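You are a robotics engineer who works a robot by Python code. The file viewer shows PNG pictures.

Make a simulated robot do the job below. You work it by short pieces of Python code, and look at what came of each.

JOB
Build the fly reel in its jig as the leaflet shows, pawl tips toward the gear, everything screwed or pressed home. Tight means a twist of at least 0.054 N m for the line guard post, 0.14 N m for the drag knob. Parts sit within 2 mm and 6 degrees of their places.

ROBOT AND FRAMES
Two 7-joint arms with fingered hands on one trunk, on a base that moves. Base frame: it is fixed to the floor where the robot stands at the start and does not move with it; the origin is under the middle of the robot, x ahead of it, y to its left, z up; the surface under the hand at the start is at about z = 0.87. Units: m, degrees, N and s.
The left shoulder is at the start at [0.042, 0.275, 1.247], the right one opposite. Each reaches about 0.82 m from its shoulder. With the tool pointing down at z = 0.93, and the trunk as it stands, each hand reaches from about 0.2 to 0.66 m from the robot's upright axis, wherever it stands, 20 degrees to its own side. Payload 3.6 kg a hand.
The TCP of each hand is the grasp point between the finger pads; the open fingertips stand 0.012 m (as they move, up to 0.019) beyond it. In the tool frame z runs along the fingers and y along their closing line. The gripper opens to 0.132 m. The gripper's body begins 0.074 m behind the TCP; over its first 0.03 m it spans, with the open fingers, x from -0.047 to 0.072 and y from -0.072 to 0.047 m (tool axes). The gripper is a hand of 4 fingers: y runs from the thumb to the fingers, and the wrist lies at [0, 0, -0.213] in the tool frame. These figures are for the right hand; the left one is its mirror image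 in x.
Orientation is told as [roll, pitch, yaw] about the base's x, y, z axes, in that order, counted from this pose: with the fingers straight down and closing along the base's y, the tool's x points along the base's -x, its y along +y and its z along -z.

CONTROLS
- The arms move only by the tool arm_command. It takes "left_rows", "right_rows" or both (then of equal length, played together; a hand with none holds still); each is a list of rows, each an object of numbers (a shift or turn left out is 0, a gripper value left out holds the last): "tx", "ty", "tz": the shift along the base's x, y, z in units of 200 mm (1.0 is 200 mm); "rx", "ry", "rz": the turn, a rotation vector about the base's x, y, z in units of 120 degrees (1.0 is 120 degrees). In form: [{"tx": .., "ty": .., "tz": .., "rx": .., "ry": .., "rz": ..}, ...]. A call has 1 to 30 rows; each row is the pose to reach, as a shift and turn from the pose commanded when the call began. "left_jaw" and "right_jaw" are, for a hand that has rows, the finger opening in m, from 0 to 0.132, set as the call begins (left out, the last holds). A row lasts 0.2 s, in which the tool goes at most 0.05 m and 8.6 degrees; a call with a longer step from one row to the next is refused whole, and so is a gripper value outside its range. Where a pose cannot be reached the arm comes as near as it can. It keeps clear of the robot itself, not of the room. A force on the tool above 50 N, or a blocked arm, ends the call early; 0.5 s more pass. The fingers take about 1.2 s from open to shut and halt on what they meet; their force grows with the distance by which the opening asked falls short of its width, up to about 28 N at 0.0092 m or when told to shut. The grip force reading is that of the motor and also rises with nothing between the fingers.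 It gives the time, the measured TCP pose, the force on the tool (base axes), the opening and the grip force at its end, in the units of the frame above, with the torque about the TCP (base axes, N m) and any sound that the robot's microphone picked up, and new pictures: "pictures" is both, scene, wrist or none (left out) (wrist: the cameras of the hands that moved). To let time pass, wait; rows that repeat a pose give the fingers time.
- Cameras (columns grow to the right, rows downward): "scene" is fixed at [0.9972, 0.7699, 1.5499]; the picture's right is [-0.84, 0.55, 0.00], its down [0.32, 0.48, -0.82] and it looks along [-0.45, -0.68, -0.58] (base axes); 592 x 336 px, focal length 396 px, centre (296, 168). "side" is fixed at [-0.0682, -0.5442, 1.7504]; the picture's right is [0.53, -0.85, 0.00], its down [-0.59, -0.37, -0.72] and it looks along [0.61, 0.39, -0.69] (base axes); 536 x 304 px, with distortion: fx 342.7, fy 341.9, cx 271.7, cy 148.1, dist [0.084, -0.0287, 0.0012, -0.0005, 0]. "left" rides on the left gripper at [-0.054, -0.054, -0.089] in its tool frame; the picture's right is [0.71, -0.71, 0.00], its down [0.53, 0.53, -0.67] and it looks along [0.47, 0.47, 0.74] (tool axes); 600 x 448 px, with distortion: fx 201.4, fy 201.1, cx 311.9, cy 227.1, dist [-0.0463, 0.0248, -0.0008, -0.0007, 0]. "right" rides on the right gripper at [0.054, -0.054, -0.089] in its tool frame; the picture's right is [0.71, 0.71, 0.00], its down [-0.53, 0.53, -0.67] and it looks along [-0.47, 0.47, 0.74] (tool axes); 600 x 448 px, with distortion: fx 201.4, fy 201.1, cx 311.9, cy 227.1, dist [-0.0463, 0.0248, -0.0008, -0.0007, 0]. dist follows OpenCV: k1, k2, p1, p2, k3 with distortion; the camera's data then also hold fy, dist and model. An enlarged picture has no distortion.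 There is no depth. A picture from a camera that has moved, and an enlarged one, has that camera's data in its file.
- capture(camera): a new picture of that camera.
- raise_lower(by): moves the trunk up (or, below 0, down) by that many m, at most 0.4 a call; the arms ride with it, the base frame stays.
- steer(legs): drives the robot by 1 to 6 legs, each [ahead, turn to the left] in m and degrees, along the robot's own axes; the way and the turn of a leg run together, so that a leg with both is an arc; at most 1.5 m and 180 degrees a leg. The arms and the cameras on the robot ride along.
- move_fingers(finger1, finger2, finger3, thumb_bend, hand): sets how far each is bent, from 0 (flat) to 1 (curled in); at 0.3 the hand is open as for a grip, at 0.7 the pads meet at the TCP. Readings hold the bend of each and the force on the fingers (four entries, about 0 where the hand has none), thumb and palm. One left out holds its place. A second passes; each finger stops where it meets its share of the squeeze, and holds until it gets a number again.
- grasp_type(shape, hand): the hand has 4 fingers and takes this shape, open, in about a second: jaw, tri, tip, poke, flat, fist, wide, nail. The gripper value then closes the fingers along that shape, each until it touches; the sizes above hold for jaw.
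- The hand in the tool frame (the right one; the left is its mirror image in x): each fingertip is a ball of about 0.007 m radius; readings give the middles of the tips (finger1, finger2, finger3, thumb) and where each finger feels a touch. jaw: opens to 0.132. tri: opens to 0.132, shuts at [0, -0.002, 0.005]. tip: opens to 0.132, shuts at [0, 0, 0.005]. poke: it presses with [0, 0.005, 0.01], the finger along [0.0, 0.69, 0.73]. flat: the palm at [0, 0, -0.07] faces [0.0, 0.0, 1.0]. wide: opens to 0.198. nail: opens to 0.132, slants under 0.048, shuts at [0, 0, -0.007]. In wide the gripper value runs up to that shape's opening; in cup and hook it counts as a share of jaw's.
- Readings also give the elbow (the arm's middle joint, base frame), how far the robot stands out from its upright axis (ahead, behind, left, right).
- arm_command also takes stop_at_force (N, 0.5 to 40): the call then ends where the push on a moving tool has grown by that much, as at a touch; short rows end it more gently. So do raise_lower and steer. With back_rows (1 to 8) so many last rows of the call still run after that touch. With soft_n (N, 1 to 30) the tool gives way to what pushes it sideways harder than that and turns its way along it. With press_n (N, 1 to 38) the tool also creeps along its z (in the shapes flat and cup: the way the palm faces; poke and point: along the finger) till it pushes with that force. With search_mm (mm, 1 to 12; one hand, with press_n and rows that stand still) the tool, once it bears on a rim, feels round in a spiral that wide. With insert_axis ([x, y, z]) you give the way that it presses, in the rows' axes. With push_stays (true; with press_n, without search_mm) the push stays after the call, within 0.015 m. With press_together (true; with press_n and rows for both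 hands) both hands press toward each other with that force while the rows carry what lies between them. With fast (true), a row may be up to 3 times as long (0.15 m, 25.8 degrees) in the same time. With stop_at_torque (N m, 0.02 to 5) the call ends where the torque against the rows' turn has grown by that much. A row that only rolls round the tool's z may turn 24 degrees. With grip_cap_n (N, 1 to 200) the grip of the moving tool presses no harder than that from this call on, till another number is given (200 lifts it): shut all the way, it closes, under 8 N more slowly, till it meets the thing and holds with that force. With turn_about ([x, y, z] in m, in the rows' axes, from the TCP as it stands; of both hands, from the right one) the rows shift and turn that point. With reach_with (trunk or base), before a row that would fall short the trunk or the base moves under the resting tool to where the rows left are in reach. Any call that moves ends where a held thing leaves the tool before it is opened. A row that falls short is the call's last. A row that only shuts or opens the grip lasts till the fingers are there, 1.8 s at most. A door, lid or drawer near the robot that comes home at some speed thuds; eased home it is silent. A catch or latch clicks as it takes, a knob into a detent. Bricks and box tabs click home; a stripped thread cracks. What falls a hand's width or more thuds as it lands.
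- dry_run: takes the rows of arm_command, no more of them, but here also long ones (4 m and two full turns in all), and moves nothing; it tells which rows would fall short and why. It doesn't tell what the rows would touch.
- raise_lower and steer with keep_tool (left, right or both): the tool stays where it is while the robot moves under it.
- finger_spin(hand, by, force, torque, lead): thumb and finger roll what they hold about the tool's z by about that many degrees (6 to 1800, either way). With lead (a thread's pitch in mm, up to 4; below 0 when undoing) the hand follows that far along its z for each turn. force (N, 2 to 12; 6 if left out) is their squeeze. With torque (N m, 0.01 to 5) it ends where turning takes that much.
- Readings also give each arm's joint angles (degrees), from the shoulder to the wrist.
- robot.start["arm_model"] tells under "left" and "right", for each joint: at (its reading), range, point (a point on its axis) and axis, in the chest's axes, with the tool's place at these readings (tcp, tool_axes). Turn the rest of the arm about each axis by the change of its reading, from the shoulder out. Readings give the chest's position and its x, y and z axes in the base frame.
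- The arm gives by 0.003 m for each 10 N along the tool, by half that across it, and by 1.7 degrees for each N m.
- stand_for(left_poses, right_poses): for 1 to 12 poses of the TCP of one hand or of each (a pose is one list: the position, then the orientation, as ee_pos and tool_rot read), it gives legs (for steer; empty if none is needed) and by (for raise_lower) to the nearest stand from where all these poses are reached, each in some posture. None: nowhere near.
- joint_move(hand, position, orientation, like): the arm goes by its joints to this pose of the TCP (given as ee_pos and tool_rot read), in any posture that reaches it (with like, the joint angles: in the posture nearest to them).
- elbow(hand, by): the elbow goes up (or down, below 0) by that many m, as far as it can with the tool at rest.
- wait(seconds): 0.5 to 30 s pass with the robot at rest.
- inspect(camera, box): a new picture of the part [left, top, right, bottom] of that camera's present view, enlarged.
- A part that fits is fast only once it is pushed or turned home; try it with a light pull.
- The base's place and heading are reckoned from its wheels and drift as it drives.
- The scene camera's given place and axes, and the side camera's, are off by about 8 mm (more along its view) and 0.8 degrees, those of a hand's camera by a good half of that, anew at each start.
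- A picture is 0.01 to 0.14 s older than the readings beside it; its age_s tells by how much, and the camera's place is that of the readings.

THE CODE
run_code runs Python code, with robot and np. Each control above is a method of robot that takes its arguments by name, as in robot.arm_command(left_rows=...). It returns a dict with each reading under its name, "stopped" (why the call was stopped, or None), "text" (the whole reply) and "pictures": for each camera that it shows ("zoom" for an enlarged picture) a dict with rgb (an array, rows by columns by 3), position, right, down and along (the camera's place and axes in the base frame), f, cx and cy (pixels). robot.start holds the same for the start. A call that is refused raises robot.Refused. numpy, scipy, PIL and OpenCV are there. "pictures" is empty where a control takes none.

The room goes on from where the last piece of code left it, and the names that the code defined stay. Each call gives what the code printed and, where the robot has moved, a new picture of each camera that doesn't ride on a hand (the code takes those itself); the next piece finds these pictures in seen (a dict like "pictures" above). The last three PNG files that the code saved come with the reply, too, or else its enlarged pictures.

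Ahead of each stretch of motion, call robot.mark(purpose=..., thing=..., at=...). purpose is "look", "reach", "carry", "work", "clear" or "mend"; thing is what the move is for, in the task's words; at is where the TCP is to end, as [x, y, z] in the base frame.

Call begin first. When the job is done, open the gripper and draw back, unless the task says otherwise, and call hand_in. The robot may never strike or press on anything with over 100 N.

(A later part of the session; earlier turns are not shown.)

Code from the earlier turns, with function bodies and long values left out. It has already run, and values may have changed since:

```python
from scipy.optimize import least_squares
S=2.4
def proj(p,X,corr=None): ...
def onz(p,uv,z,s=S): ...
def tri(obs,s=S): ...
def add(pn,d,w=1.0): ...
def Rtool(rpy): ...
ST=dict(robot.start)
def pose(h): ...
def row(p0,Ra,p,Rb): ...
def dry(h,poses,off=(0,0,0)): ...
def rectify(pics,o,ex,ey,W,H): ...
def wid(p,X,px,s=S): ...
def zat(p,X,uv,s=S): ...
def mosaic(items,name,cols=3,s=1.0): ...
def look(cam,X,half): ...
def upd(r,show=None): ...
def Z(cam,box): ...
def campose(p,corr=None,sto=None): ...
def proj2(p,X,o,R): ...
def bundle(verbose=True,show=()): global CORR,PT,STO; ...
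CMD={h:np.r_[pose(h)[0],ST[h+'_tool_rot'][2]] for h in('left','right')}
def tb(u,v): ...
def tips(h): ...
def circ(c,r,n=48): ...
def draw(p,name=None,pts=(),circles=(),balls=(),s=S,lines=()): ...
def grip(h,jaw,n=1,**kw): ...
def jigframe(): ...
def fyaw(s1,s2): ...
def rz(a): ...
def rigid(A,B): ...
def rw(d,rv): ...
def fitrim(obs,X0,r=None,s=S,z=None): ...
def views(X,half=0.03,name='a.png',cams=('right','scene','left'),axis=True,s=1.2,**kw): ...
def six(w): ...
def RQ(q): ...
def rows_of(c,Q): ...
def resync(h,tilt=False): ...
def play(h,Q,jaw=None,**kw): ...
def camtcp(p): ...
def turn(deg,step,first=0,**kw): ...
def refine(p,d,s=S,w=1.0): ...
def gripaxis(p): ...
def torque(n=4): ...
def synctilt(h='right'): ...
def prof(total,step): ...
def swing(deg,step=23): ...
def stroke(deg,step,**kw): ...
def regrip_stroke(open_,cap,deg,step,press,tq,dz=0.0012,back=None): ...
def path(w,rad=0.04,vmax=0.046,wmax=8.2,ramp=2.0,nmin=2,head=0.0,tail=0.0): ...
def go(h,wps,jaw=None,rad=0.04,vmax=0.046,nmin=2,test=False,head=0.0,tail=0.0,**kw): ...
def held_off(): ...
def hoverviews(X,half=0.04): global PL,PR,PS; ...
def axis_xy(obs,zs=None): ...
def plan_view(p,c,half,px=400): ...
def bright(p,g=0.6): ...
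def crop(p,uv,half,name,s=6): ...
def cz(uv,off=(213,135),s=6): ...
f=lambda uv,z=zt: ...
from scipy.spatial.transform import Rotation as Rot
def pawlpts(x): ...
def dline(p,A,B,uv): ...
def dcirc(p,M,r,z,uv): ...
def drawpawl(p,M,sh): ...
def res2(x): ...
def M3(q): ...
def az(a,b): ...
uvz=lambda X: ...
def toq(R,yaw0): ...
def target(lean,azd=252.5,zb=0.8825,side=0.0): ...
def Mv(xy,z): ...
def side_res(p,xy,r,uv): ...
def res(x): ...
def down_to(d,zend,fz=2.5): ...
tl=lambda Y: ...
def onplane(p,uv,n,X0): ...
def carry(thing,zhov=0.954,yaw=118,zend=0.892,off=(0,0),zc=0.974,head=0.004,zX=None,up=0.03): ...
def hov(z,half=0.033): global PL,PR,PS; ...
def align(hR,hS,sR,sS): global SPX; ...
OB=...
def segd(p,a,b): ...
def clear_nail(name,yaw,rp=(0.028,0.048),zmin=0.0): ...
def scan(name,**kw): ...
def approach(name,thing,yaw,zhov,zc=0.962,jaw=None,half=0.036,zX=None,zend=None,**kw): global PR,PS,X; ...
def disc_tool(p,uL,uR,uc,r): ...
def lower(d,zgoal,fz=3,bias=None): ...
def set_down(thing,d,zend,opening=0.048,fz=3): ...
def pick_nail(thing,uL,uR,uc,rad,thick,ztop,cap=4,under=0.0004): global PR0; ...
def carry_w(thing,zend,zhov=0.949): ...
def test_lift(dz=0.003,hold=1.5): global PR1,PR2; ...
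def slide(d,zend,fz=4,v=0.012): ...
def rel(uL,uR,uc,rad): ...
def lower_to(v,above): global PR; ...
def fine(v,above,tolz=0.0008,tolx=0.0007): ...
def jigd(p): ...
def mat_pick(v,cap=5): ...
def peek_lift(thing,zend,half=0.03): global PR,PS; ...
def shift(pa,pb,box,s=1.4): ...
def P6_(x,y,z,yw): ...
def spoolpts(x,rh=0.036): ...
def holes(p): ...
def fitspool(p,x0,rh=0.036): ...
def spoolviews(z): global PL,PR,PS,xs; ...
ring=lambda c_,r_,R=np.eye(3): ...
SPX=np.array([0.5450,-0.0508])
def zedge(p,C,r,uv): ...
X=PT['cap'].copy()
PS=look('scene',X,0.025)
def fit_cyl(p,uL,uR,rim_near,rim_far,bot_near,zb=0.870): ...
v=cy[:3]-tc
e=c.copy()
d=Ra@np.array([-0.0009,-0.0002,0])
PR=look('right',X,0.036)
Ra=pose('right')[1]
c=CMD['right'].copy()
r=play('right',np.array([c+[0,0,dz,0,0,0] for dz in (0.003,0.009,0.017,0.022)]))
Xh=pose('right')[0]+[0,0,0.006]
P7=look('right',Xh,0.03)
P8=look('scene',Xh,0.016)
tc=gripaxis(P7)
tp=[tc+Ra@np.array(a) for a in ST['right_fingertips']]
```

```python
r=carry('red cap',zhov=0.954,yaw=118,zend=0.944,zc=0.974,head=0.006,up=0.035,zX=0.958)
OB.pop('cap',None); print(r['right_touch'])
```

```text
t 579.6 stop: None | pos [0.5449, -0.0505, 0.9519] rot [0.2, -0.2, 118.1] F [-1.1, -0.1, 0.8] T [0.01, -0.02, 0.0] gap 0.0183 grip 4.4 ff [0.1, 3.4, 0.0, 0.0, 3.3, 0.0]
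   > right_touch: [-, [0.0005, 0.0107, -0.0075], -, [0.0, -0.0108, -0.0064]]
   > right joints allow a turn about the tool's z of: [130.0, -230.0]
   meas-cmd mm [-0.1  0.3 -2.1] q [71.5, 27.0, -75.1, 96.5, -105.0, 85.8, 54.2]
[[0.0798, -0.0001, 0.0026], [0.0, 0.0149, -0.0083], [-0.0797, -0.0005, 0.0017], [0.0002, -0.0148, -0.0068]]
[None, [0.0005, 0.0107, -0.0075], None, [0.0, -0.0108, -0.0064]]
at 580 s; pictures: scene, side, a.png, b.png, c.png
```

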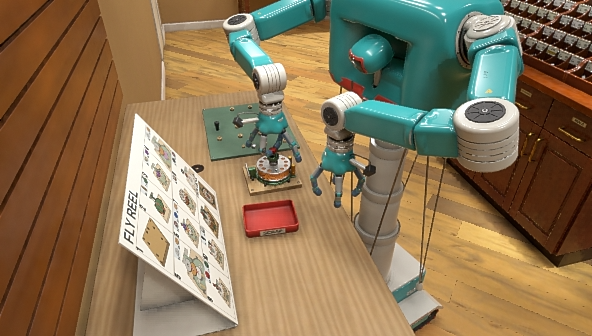

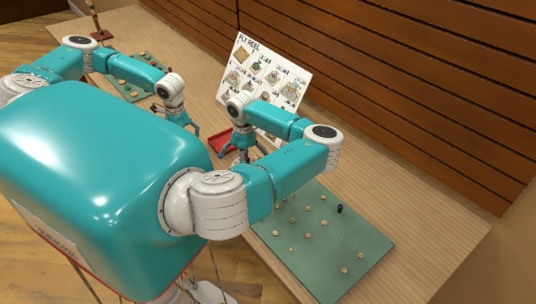

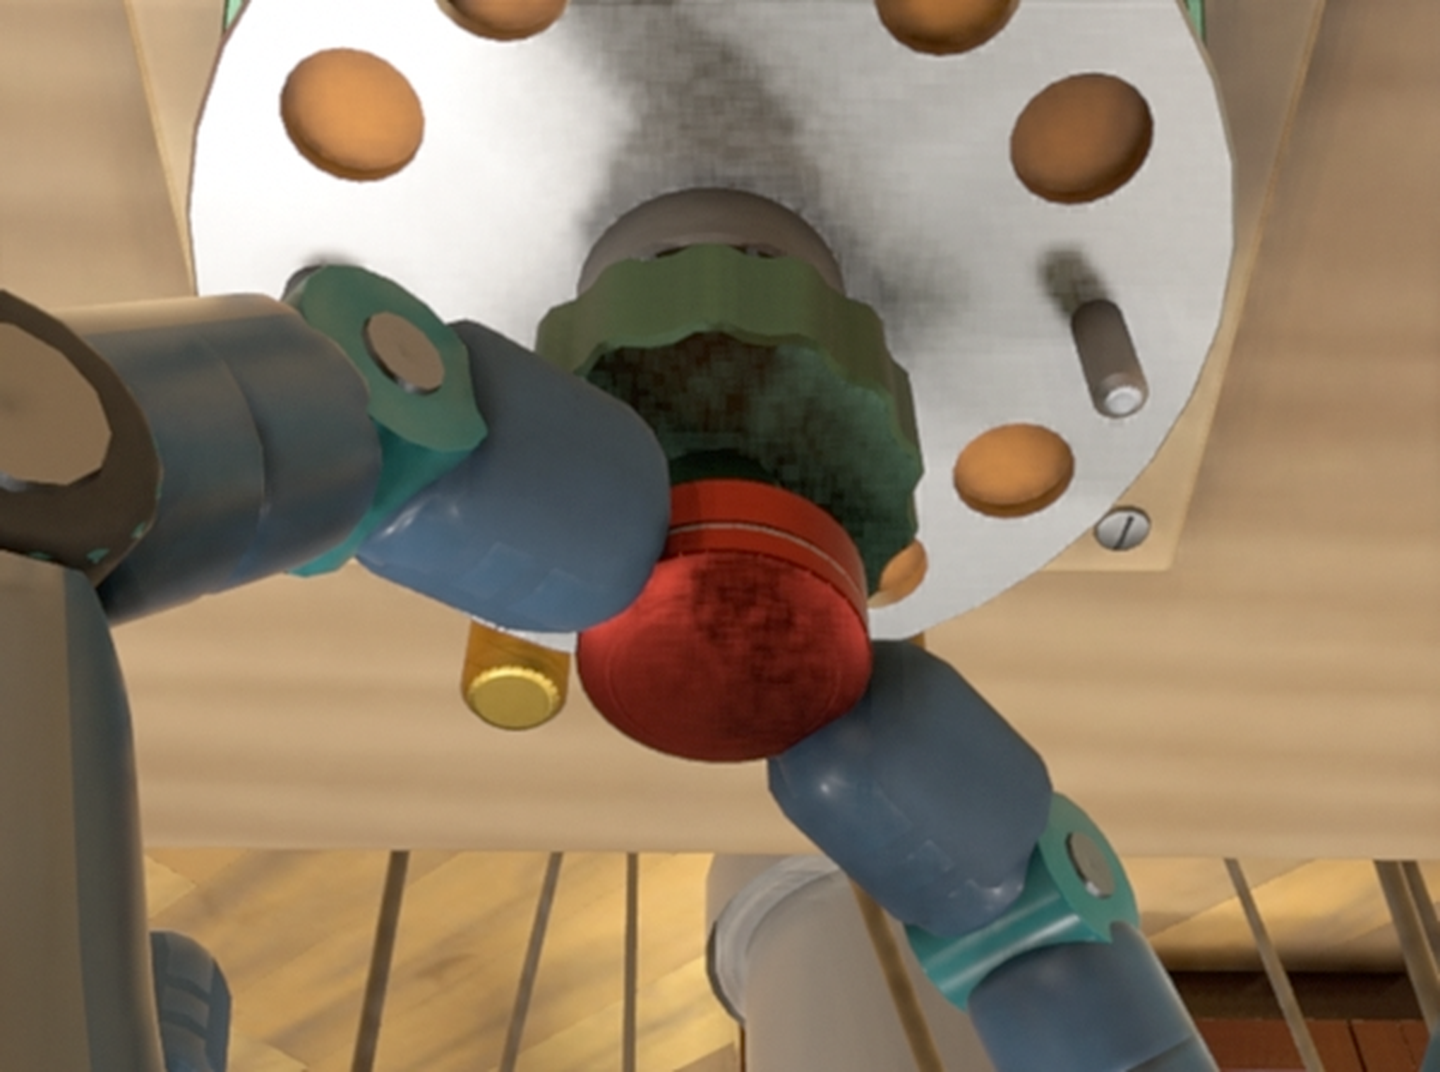

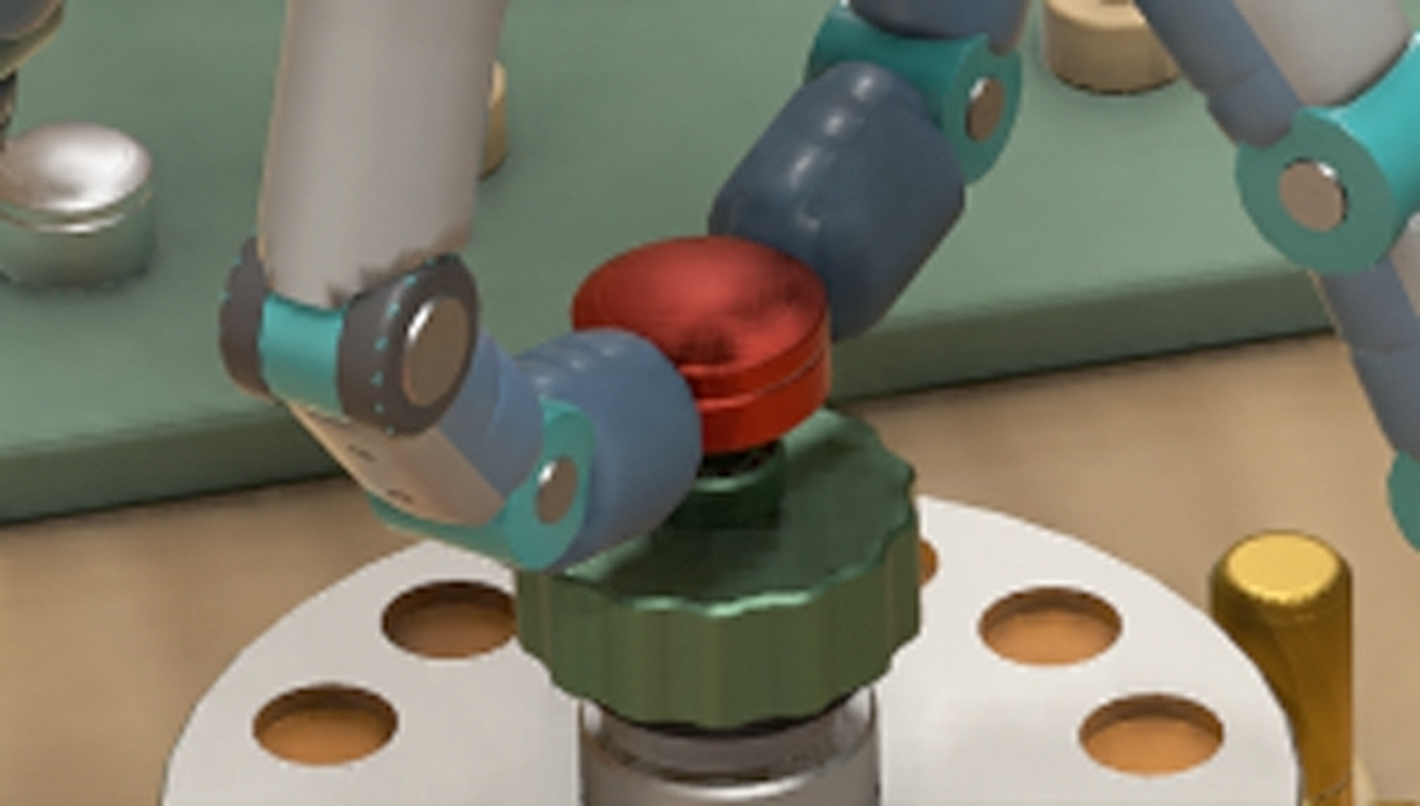

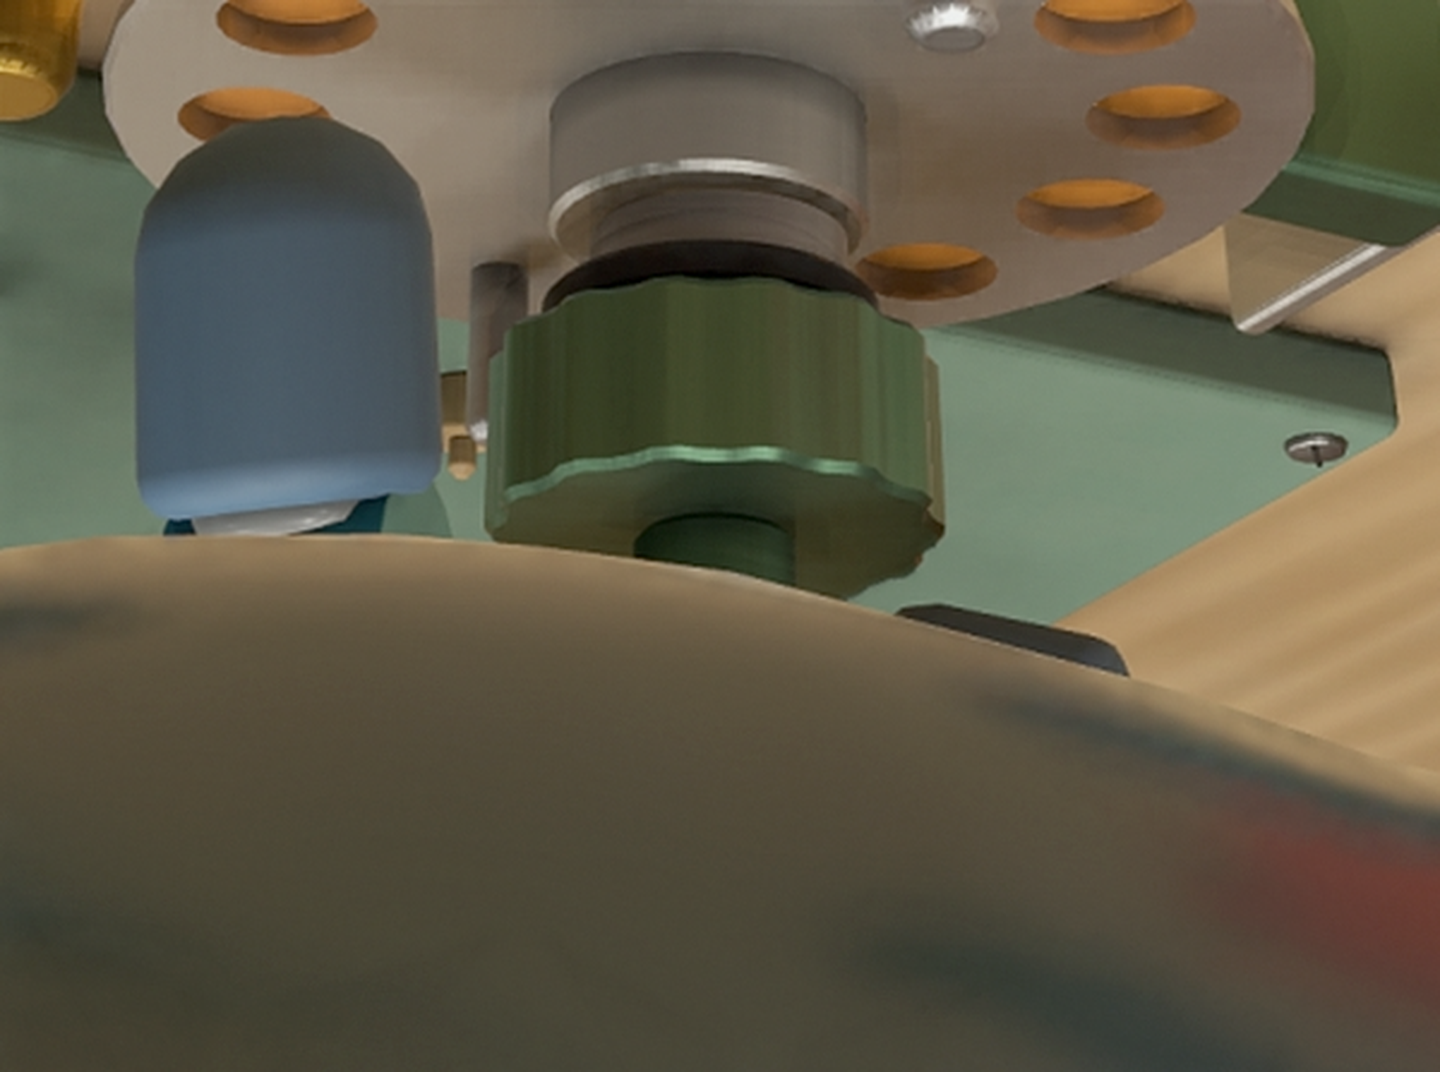

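```python
d=align((725,600),(703,375),(713,510),(716,490))
if np.linalg.norm(d)<0.004:
    c=CMD['right'].copy(); c[:2]+=d
    r=play('right',np.array([c-[0,0,dz,0,0,0] for dz in (0.0005,0.002,0.004,0.006,0.008,0.0095)]),stop_at_force=3.5)
    hov(0.955,half=0.026)
```

```text
hole [ 0.5453 -0.0514] z 0.9538 0.9524 spindle [ 0.5451 -0.0504] d mm [-0.23  1.05] tcp [ 0.5455 -0.0517  0.9522]
t 581.1 stop: None | pos [0.5444, -0.0495, 0.9436] rot [0.0, -0.4, 118.2] F [0.3, -0.4, 3.2] T [0.01, -0.04, -0.03] gap 0.0178 grip 4.6 ff [0.0, 4.7, 0.1, 0.0, 5.0, 0.1]
   > right_touch: [-, [0.0002, 0.0108, -0.006], -, [0.0, -0.01, -0.0084]]
   > right joints allow a turn about the tool's z of: [130.0, -230.0]
   meas-cmd mm [-0.4  0.3 -0.9] q [70.9, 26.7, -75.7, 96.0, -105.8, 85.1, 54.0]
at 581 s; pictures: scene, side, a.png, b.png, c.png
```

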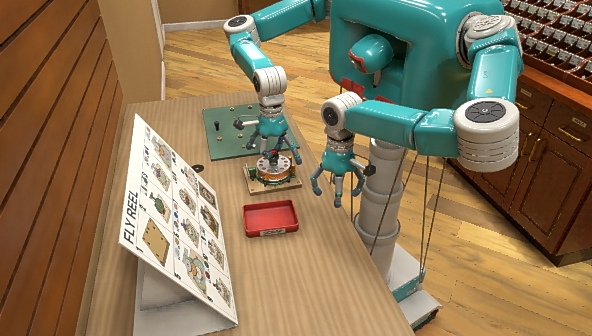

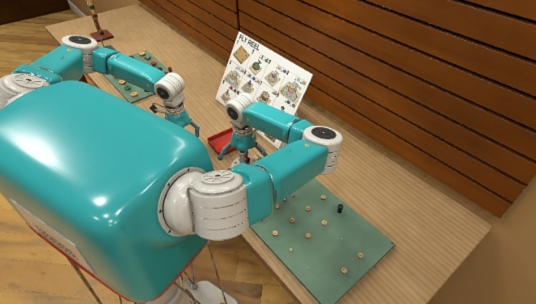

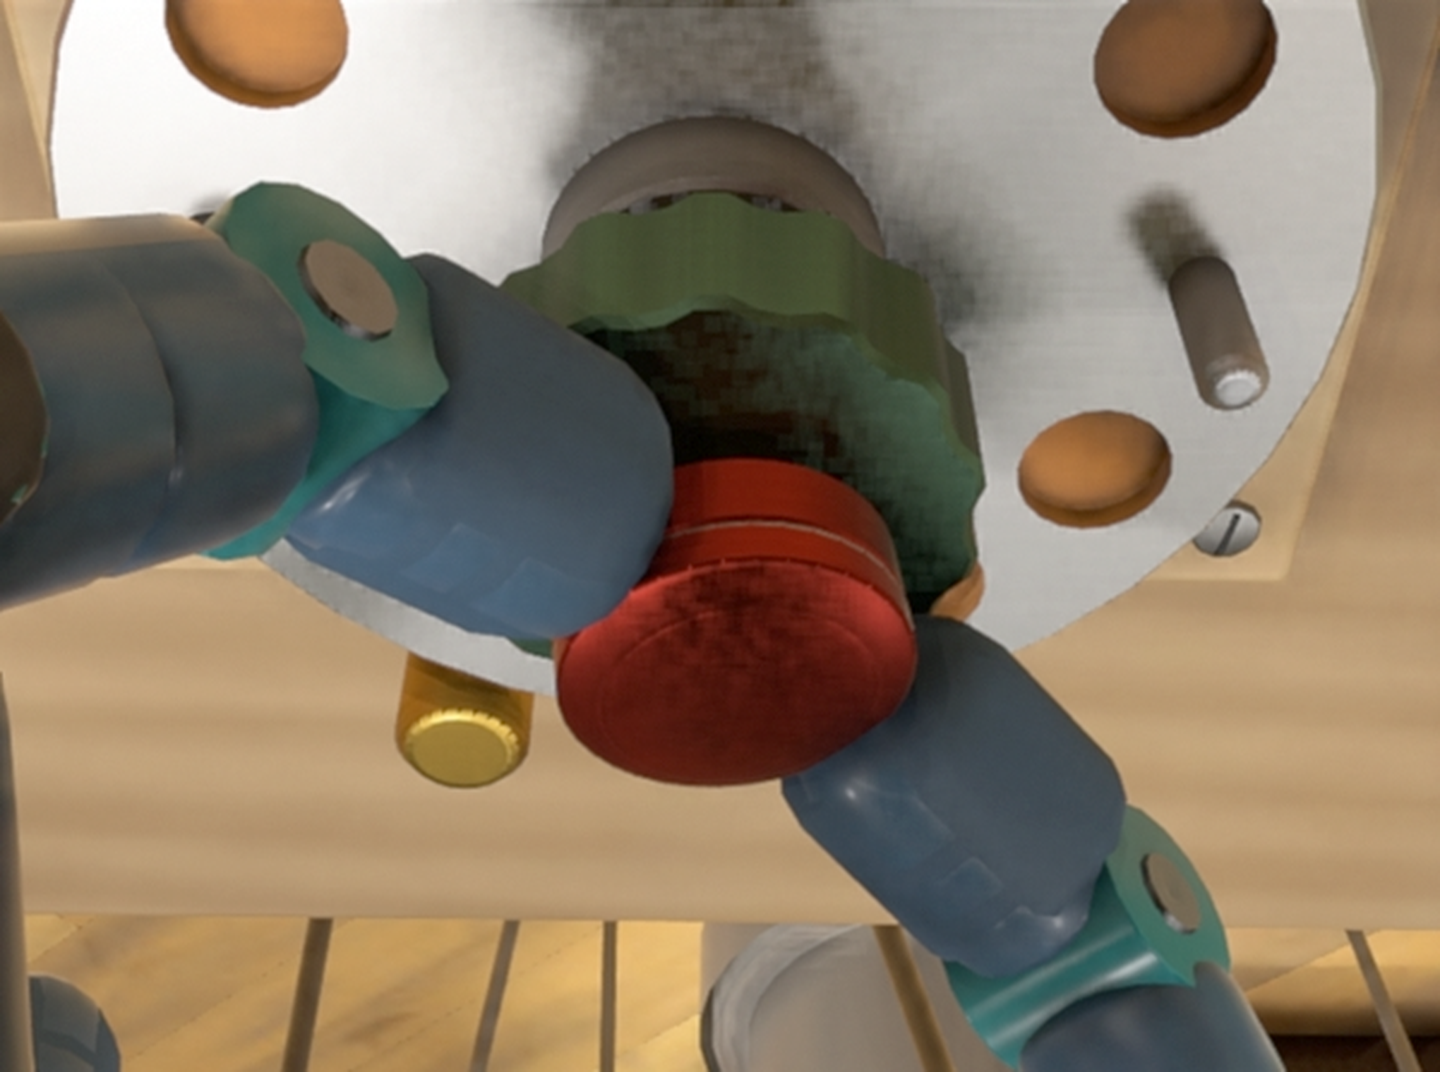

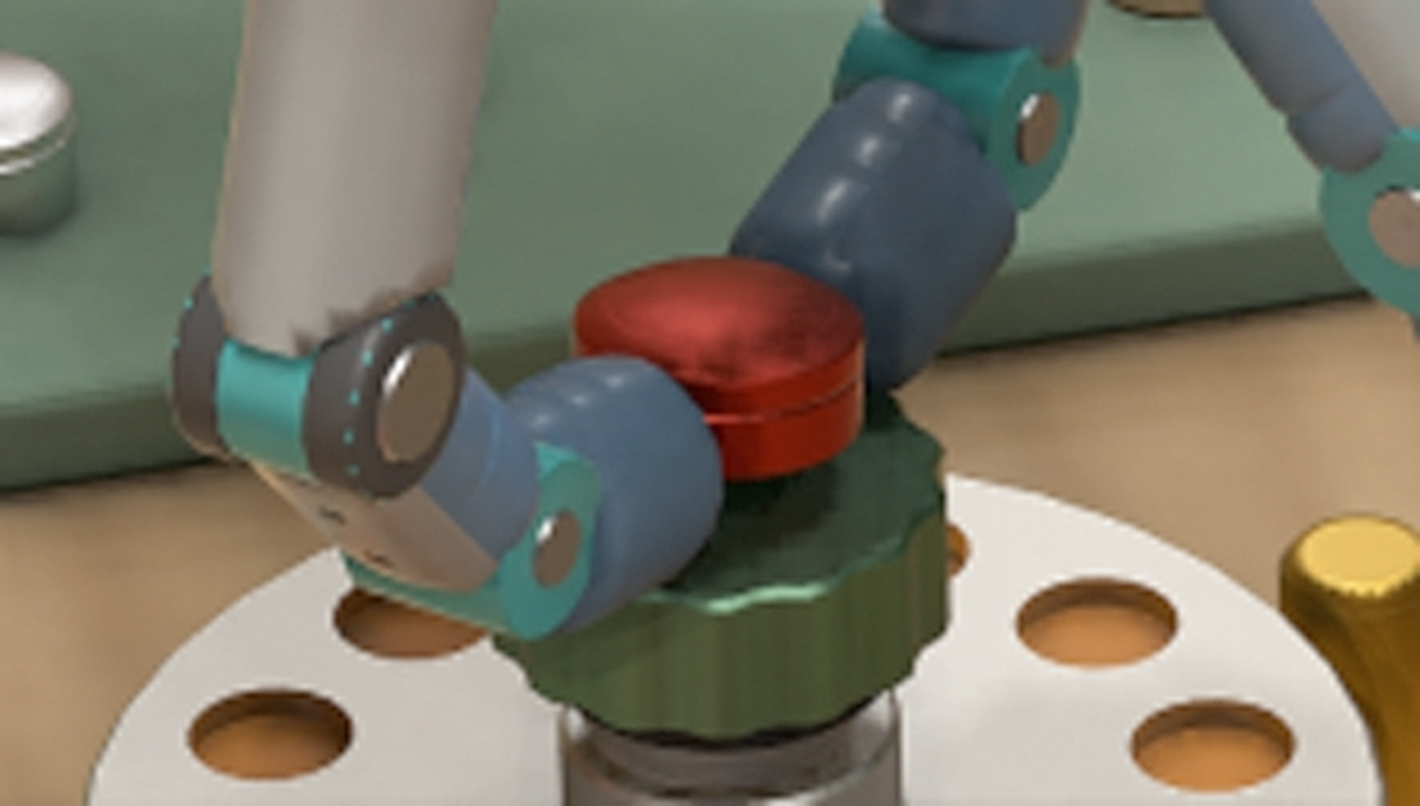

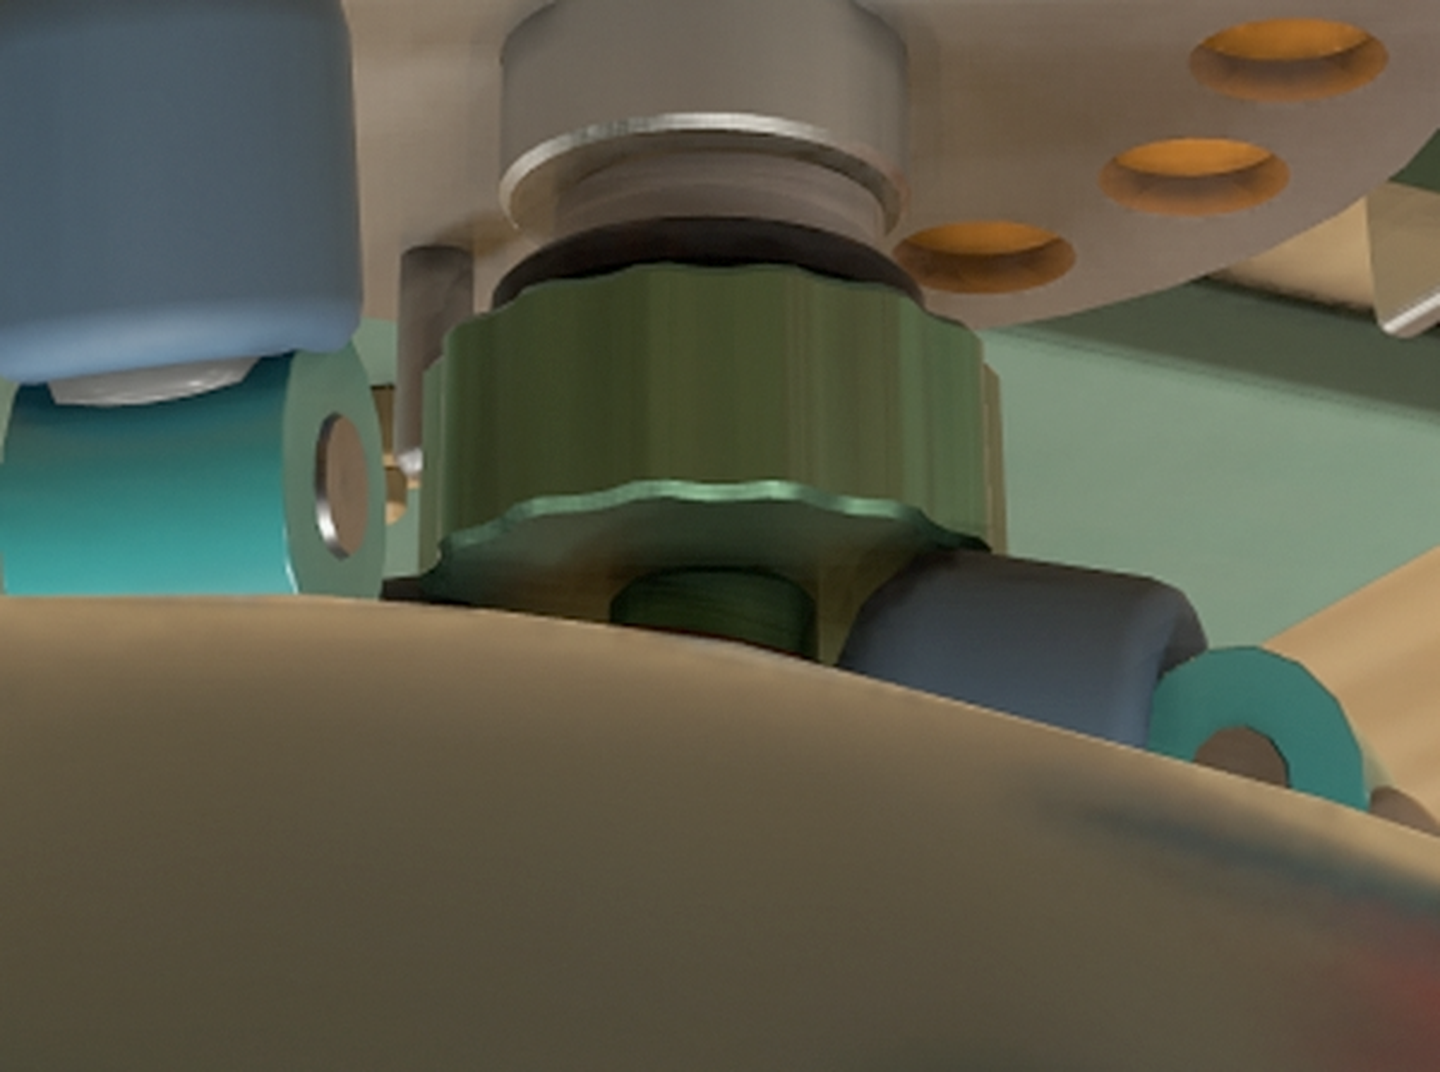

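```python
def fit_cap(obs,x0,R_=0.0104,Hh_=0.0077):
    "obs: list of (picture, which ring 0 bottom/1 top, pixel points on that ring)"
    def f(x):
        Rm=Rot.from_rotvec([x[3],x[4],0]).as_matrix(); out=[]
        for p,w,pts in obs:
            q=proj(p,ring(x[:3]+Rm@[0,0,Hh_*w],R_,Rm))*S
            for a in pts: out.append(np.linalg.norm(q-a,axis=1).min())
        return out
    s=least_squares(f,x0,x_scale=[1e-3]*3+[0.05]*2,diff_step=None,jac='3-point'); print('cap bottom',s.x[:3],'tilt',np.degrees(s.x[3:]).round(1),'rms',np.sqrt(np.mean(s.fun**2)).round(1)); return s.x
TT=np.linspace(0,2*np.pi,3000)
xc=fit_cap([(PR,1,[(557,680),(600,750),(715,785),(917,660),(760,557),(680,570),(860,580),(900,615)]),(PR,0,[(680,466),(750,457),(820,470),(870,503)]),
            (PS,1,[(573,322),(865,325),(750,388),(820,372),(600,283),(840,290)]),(PS,0,[(740,481),(800,472),(845,448)])],[0.5445,-0.0505,0.946,0.02,-0.03])
kx,_=axis_xy([(PR,(716,500)),(PS,(717,520))]); print('knob',kx,'top z',zedge(PS,kx,0.0163,(730,598)),zedge(PR,kx,0.0165,(718,305)),'d',(kx-xc[:2])*1000)
Rm=Rot.from_rotvec([xc[3],xc[4],0]).as_matrix()
pts=list(ring(xc[:3],0.0104,Rm)[::50])+list(ring(xc[:3]+Rm@[0,0,0.0077],0.0104,Rm)[::50])+list(ring(np.r_[kx,0.942],0.0166)[::50])
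draw(bright(PR,0.7),'a.png',pts=pts); draw(bright(PS,0.7),'b.png',pts=pts)
```

```text
cap bottom [ 0.5442 -0.051   0.946 ] tilt [ 2.2 -7.2] rms 3.2
knob [ 0.5449 -0.0506] top z 0.9411238590216736 0.9419423774014889 d [0.6575 0.4329]
at 581 s; pictures: a.png, b.png
```

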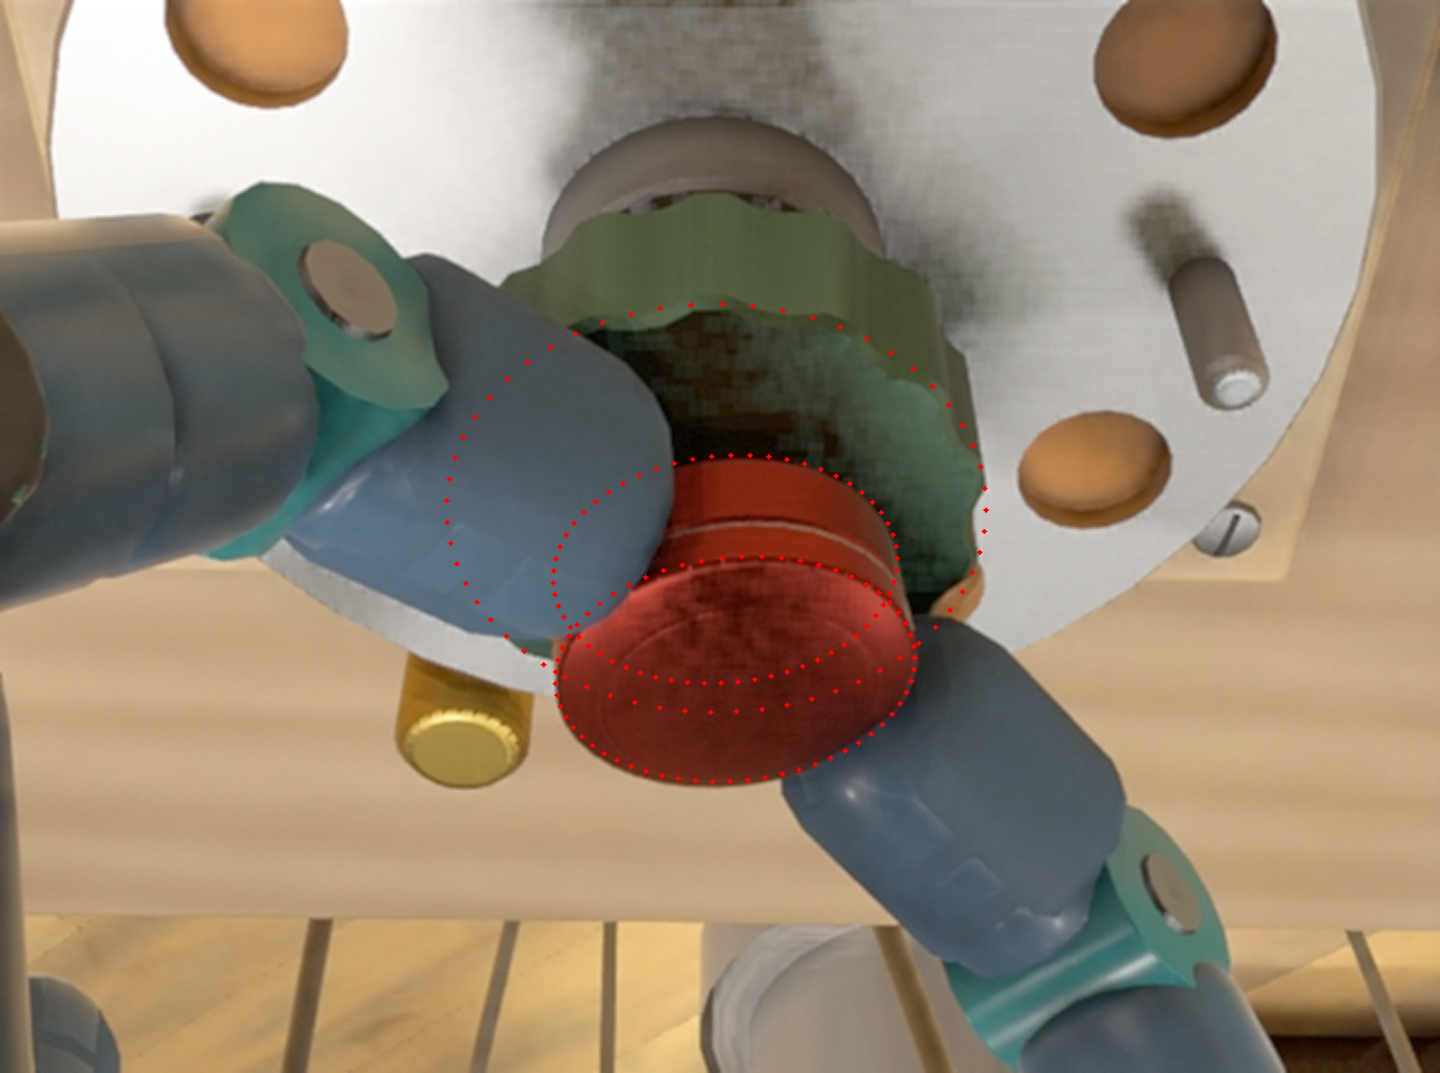

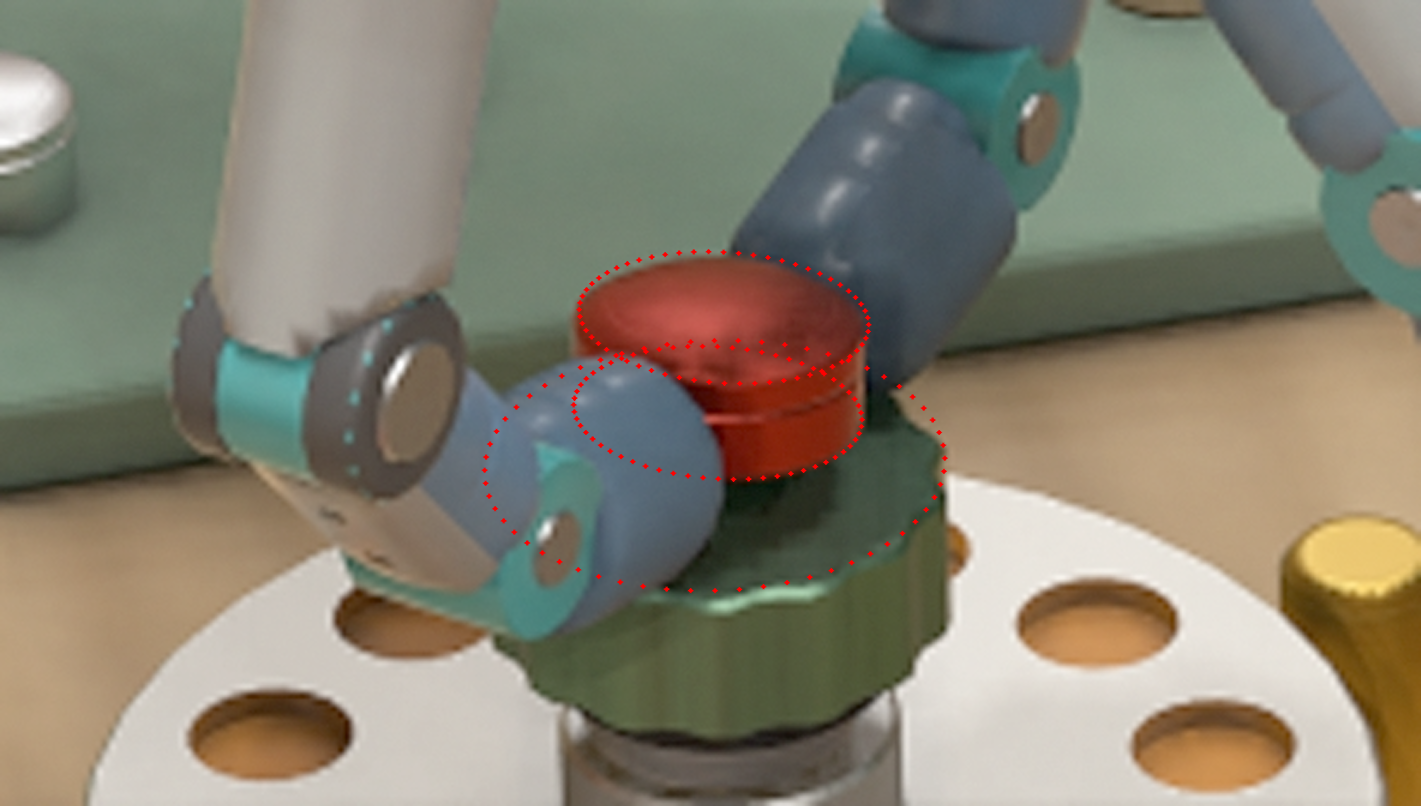

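```python
c=CMD['right'].copy(); e=c+[0.0011,0.0006,0,0,0,0]
r=play('right',np.array([c+[0.0004,0.0002,0.0008,0,0,0],e+[0,0,0.0008,0,0,0],e,e-[0,0,0.0008,0,0,0]]),stop_at_force=4)
hov(0.955,half=0.026)
```

```text
t 582.2 stop: None | pos [0.5463, -0.0499, 0.9424] rot [0.1, -0.3, 118.2] F [-1.9, 0.0, 1.3] T [0.01, -0.02, 0.01] gap 0.0179 grip 4.8 ff [0.0, 4.8, 0.1, 0.0, 3.4, 0.0]
   > right_touch: [-, [0.0001, 0.0097, -0.0078], -, [-0.0006, -0.0108, -0.0068]]
   > right joints allow a turn about the tool's z of: [130.0, -220.0]
   meas-cmd mm [ 0.4 -0.7 -1.3] q [70.8, 26.5, -75.8, 95.6, -105.8, 85.0, 53.8]
at 582 s; pictures: scene, side, a.png, b.png, c.png
```

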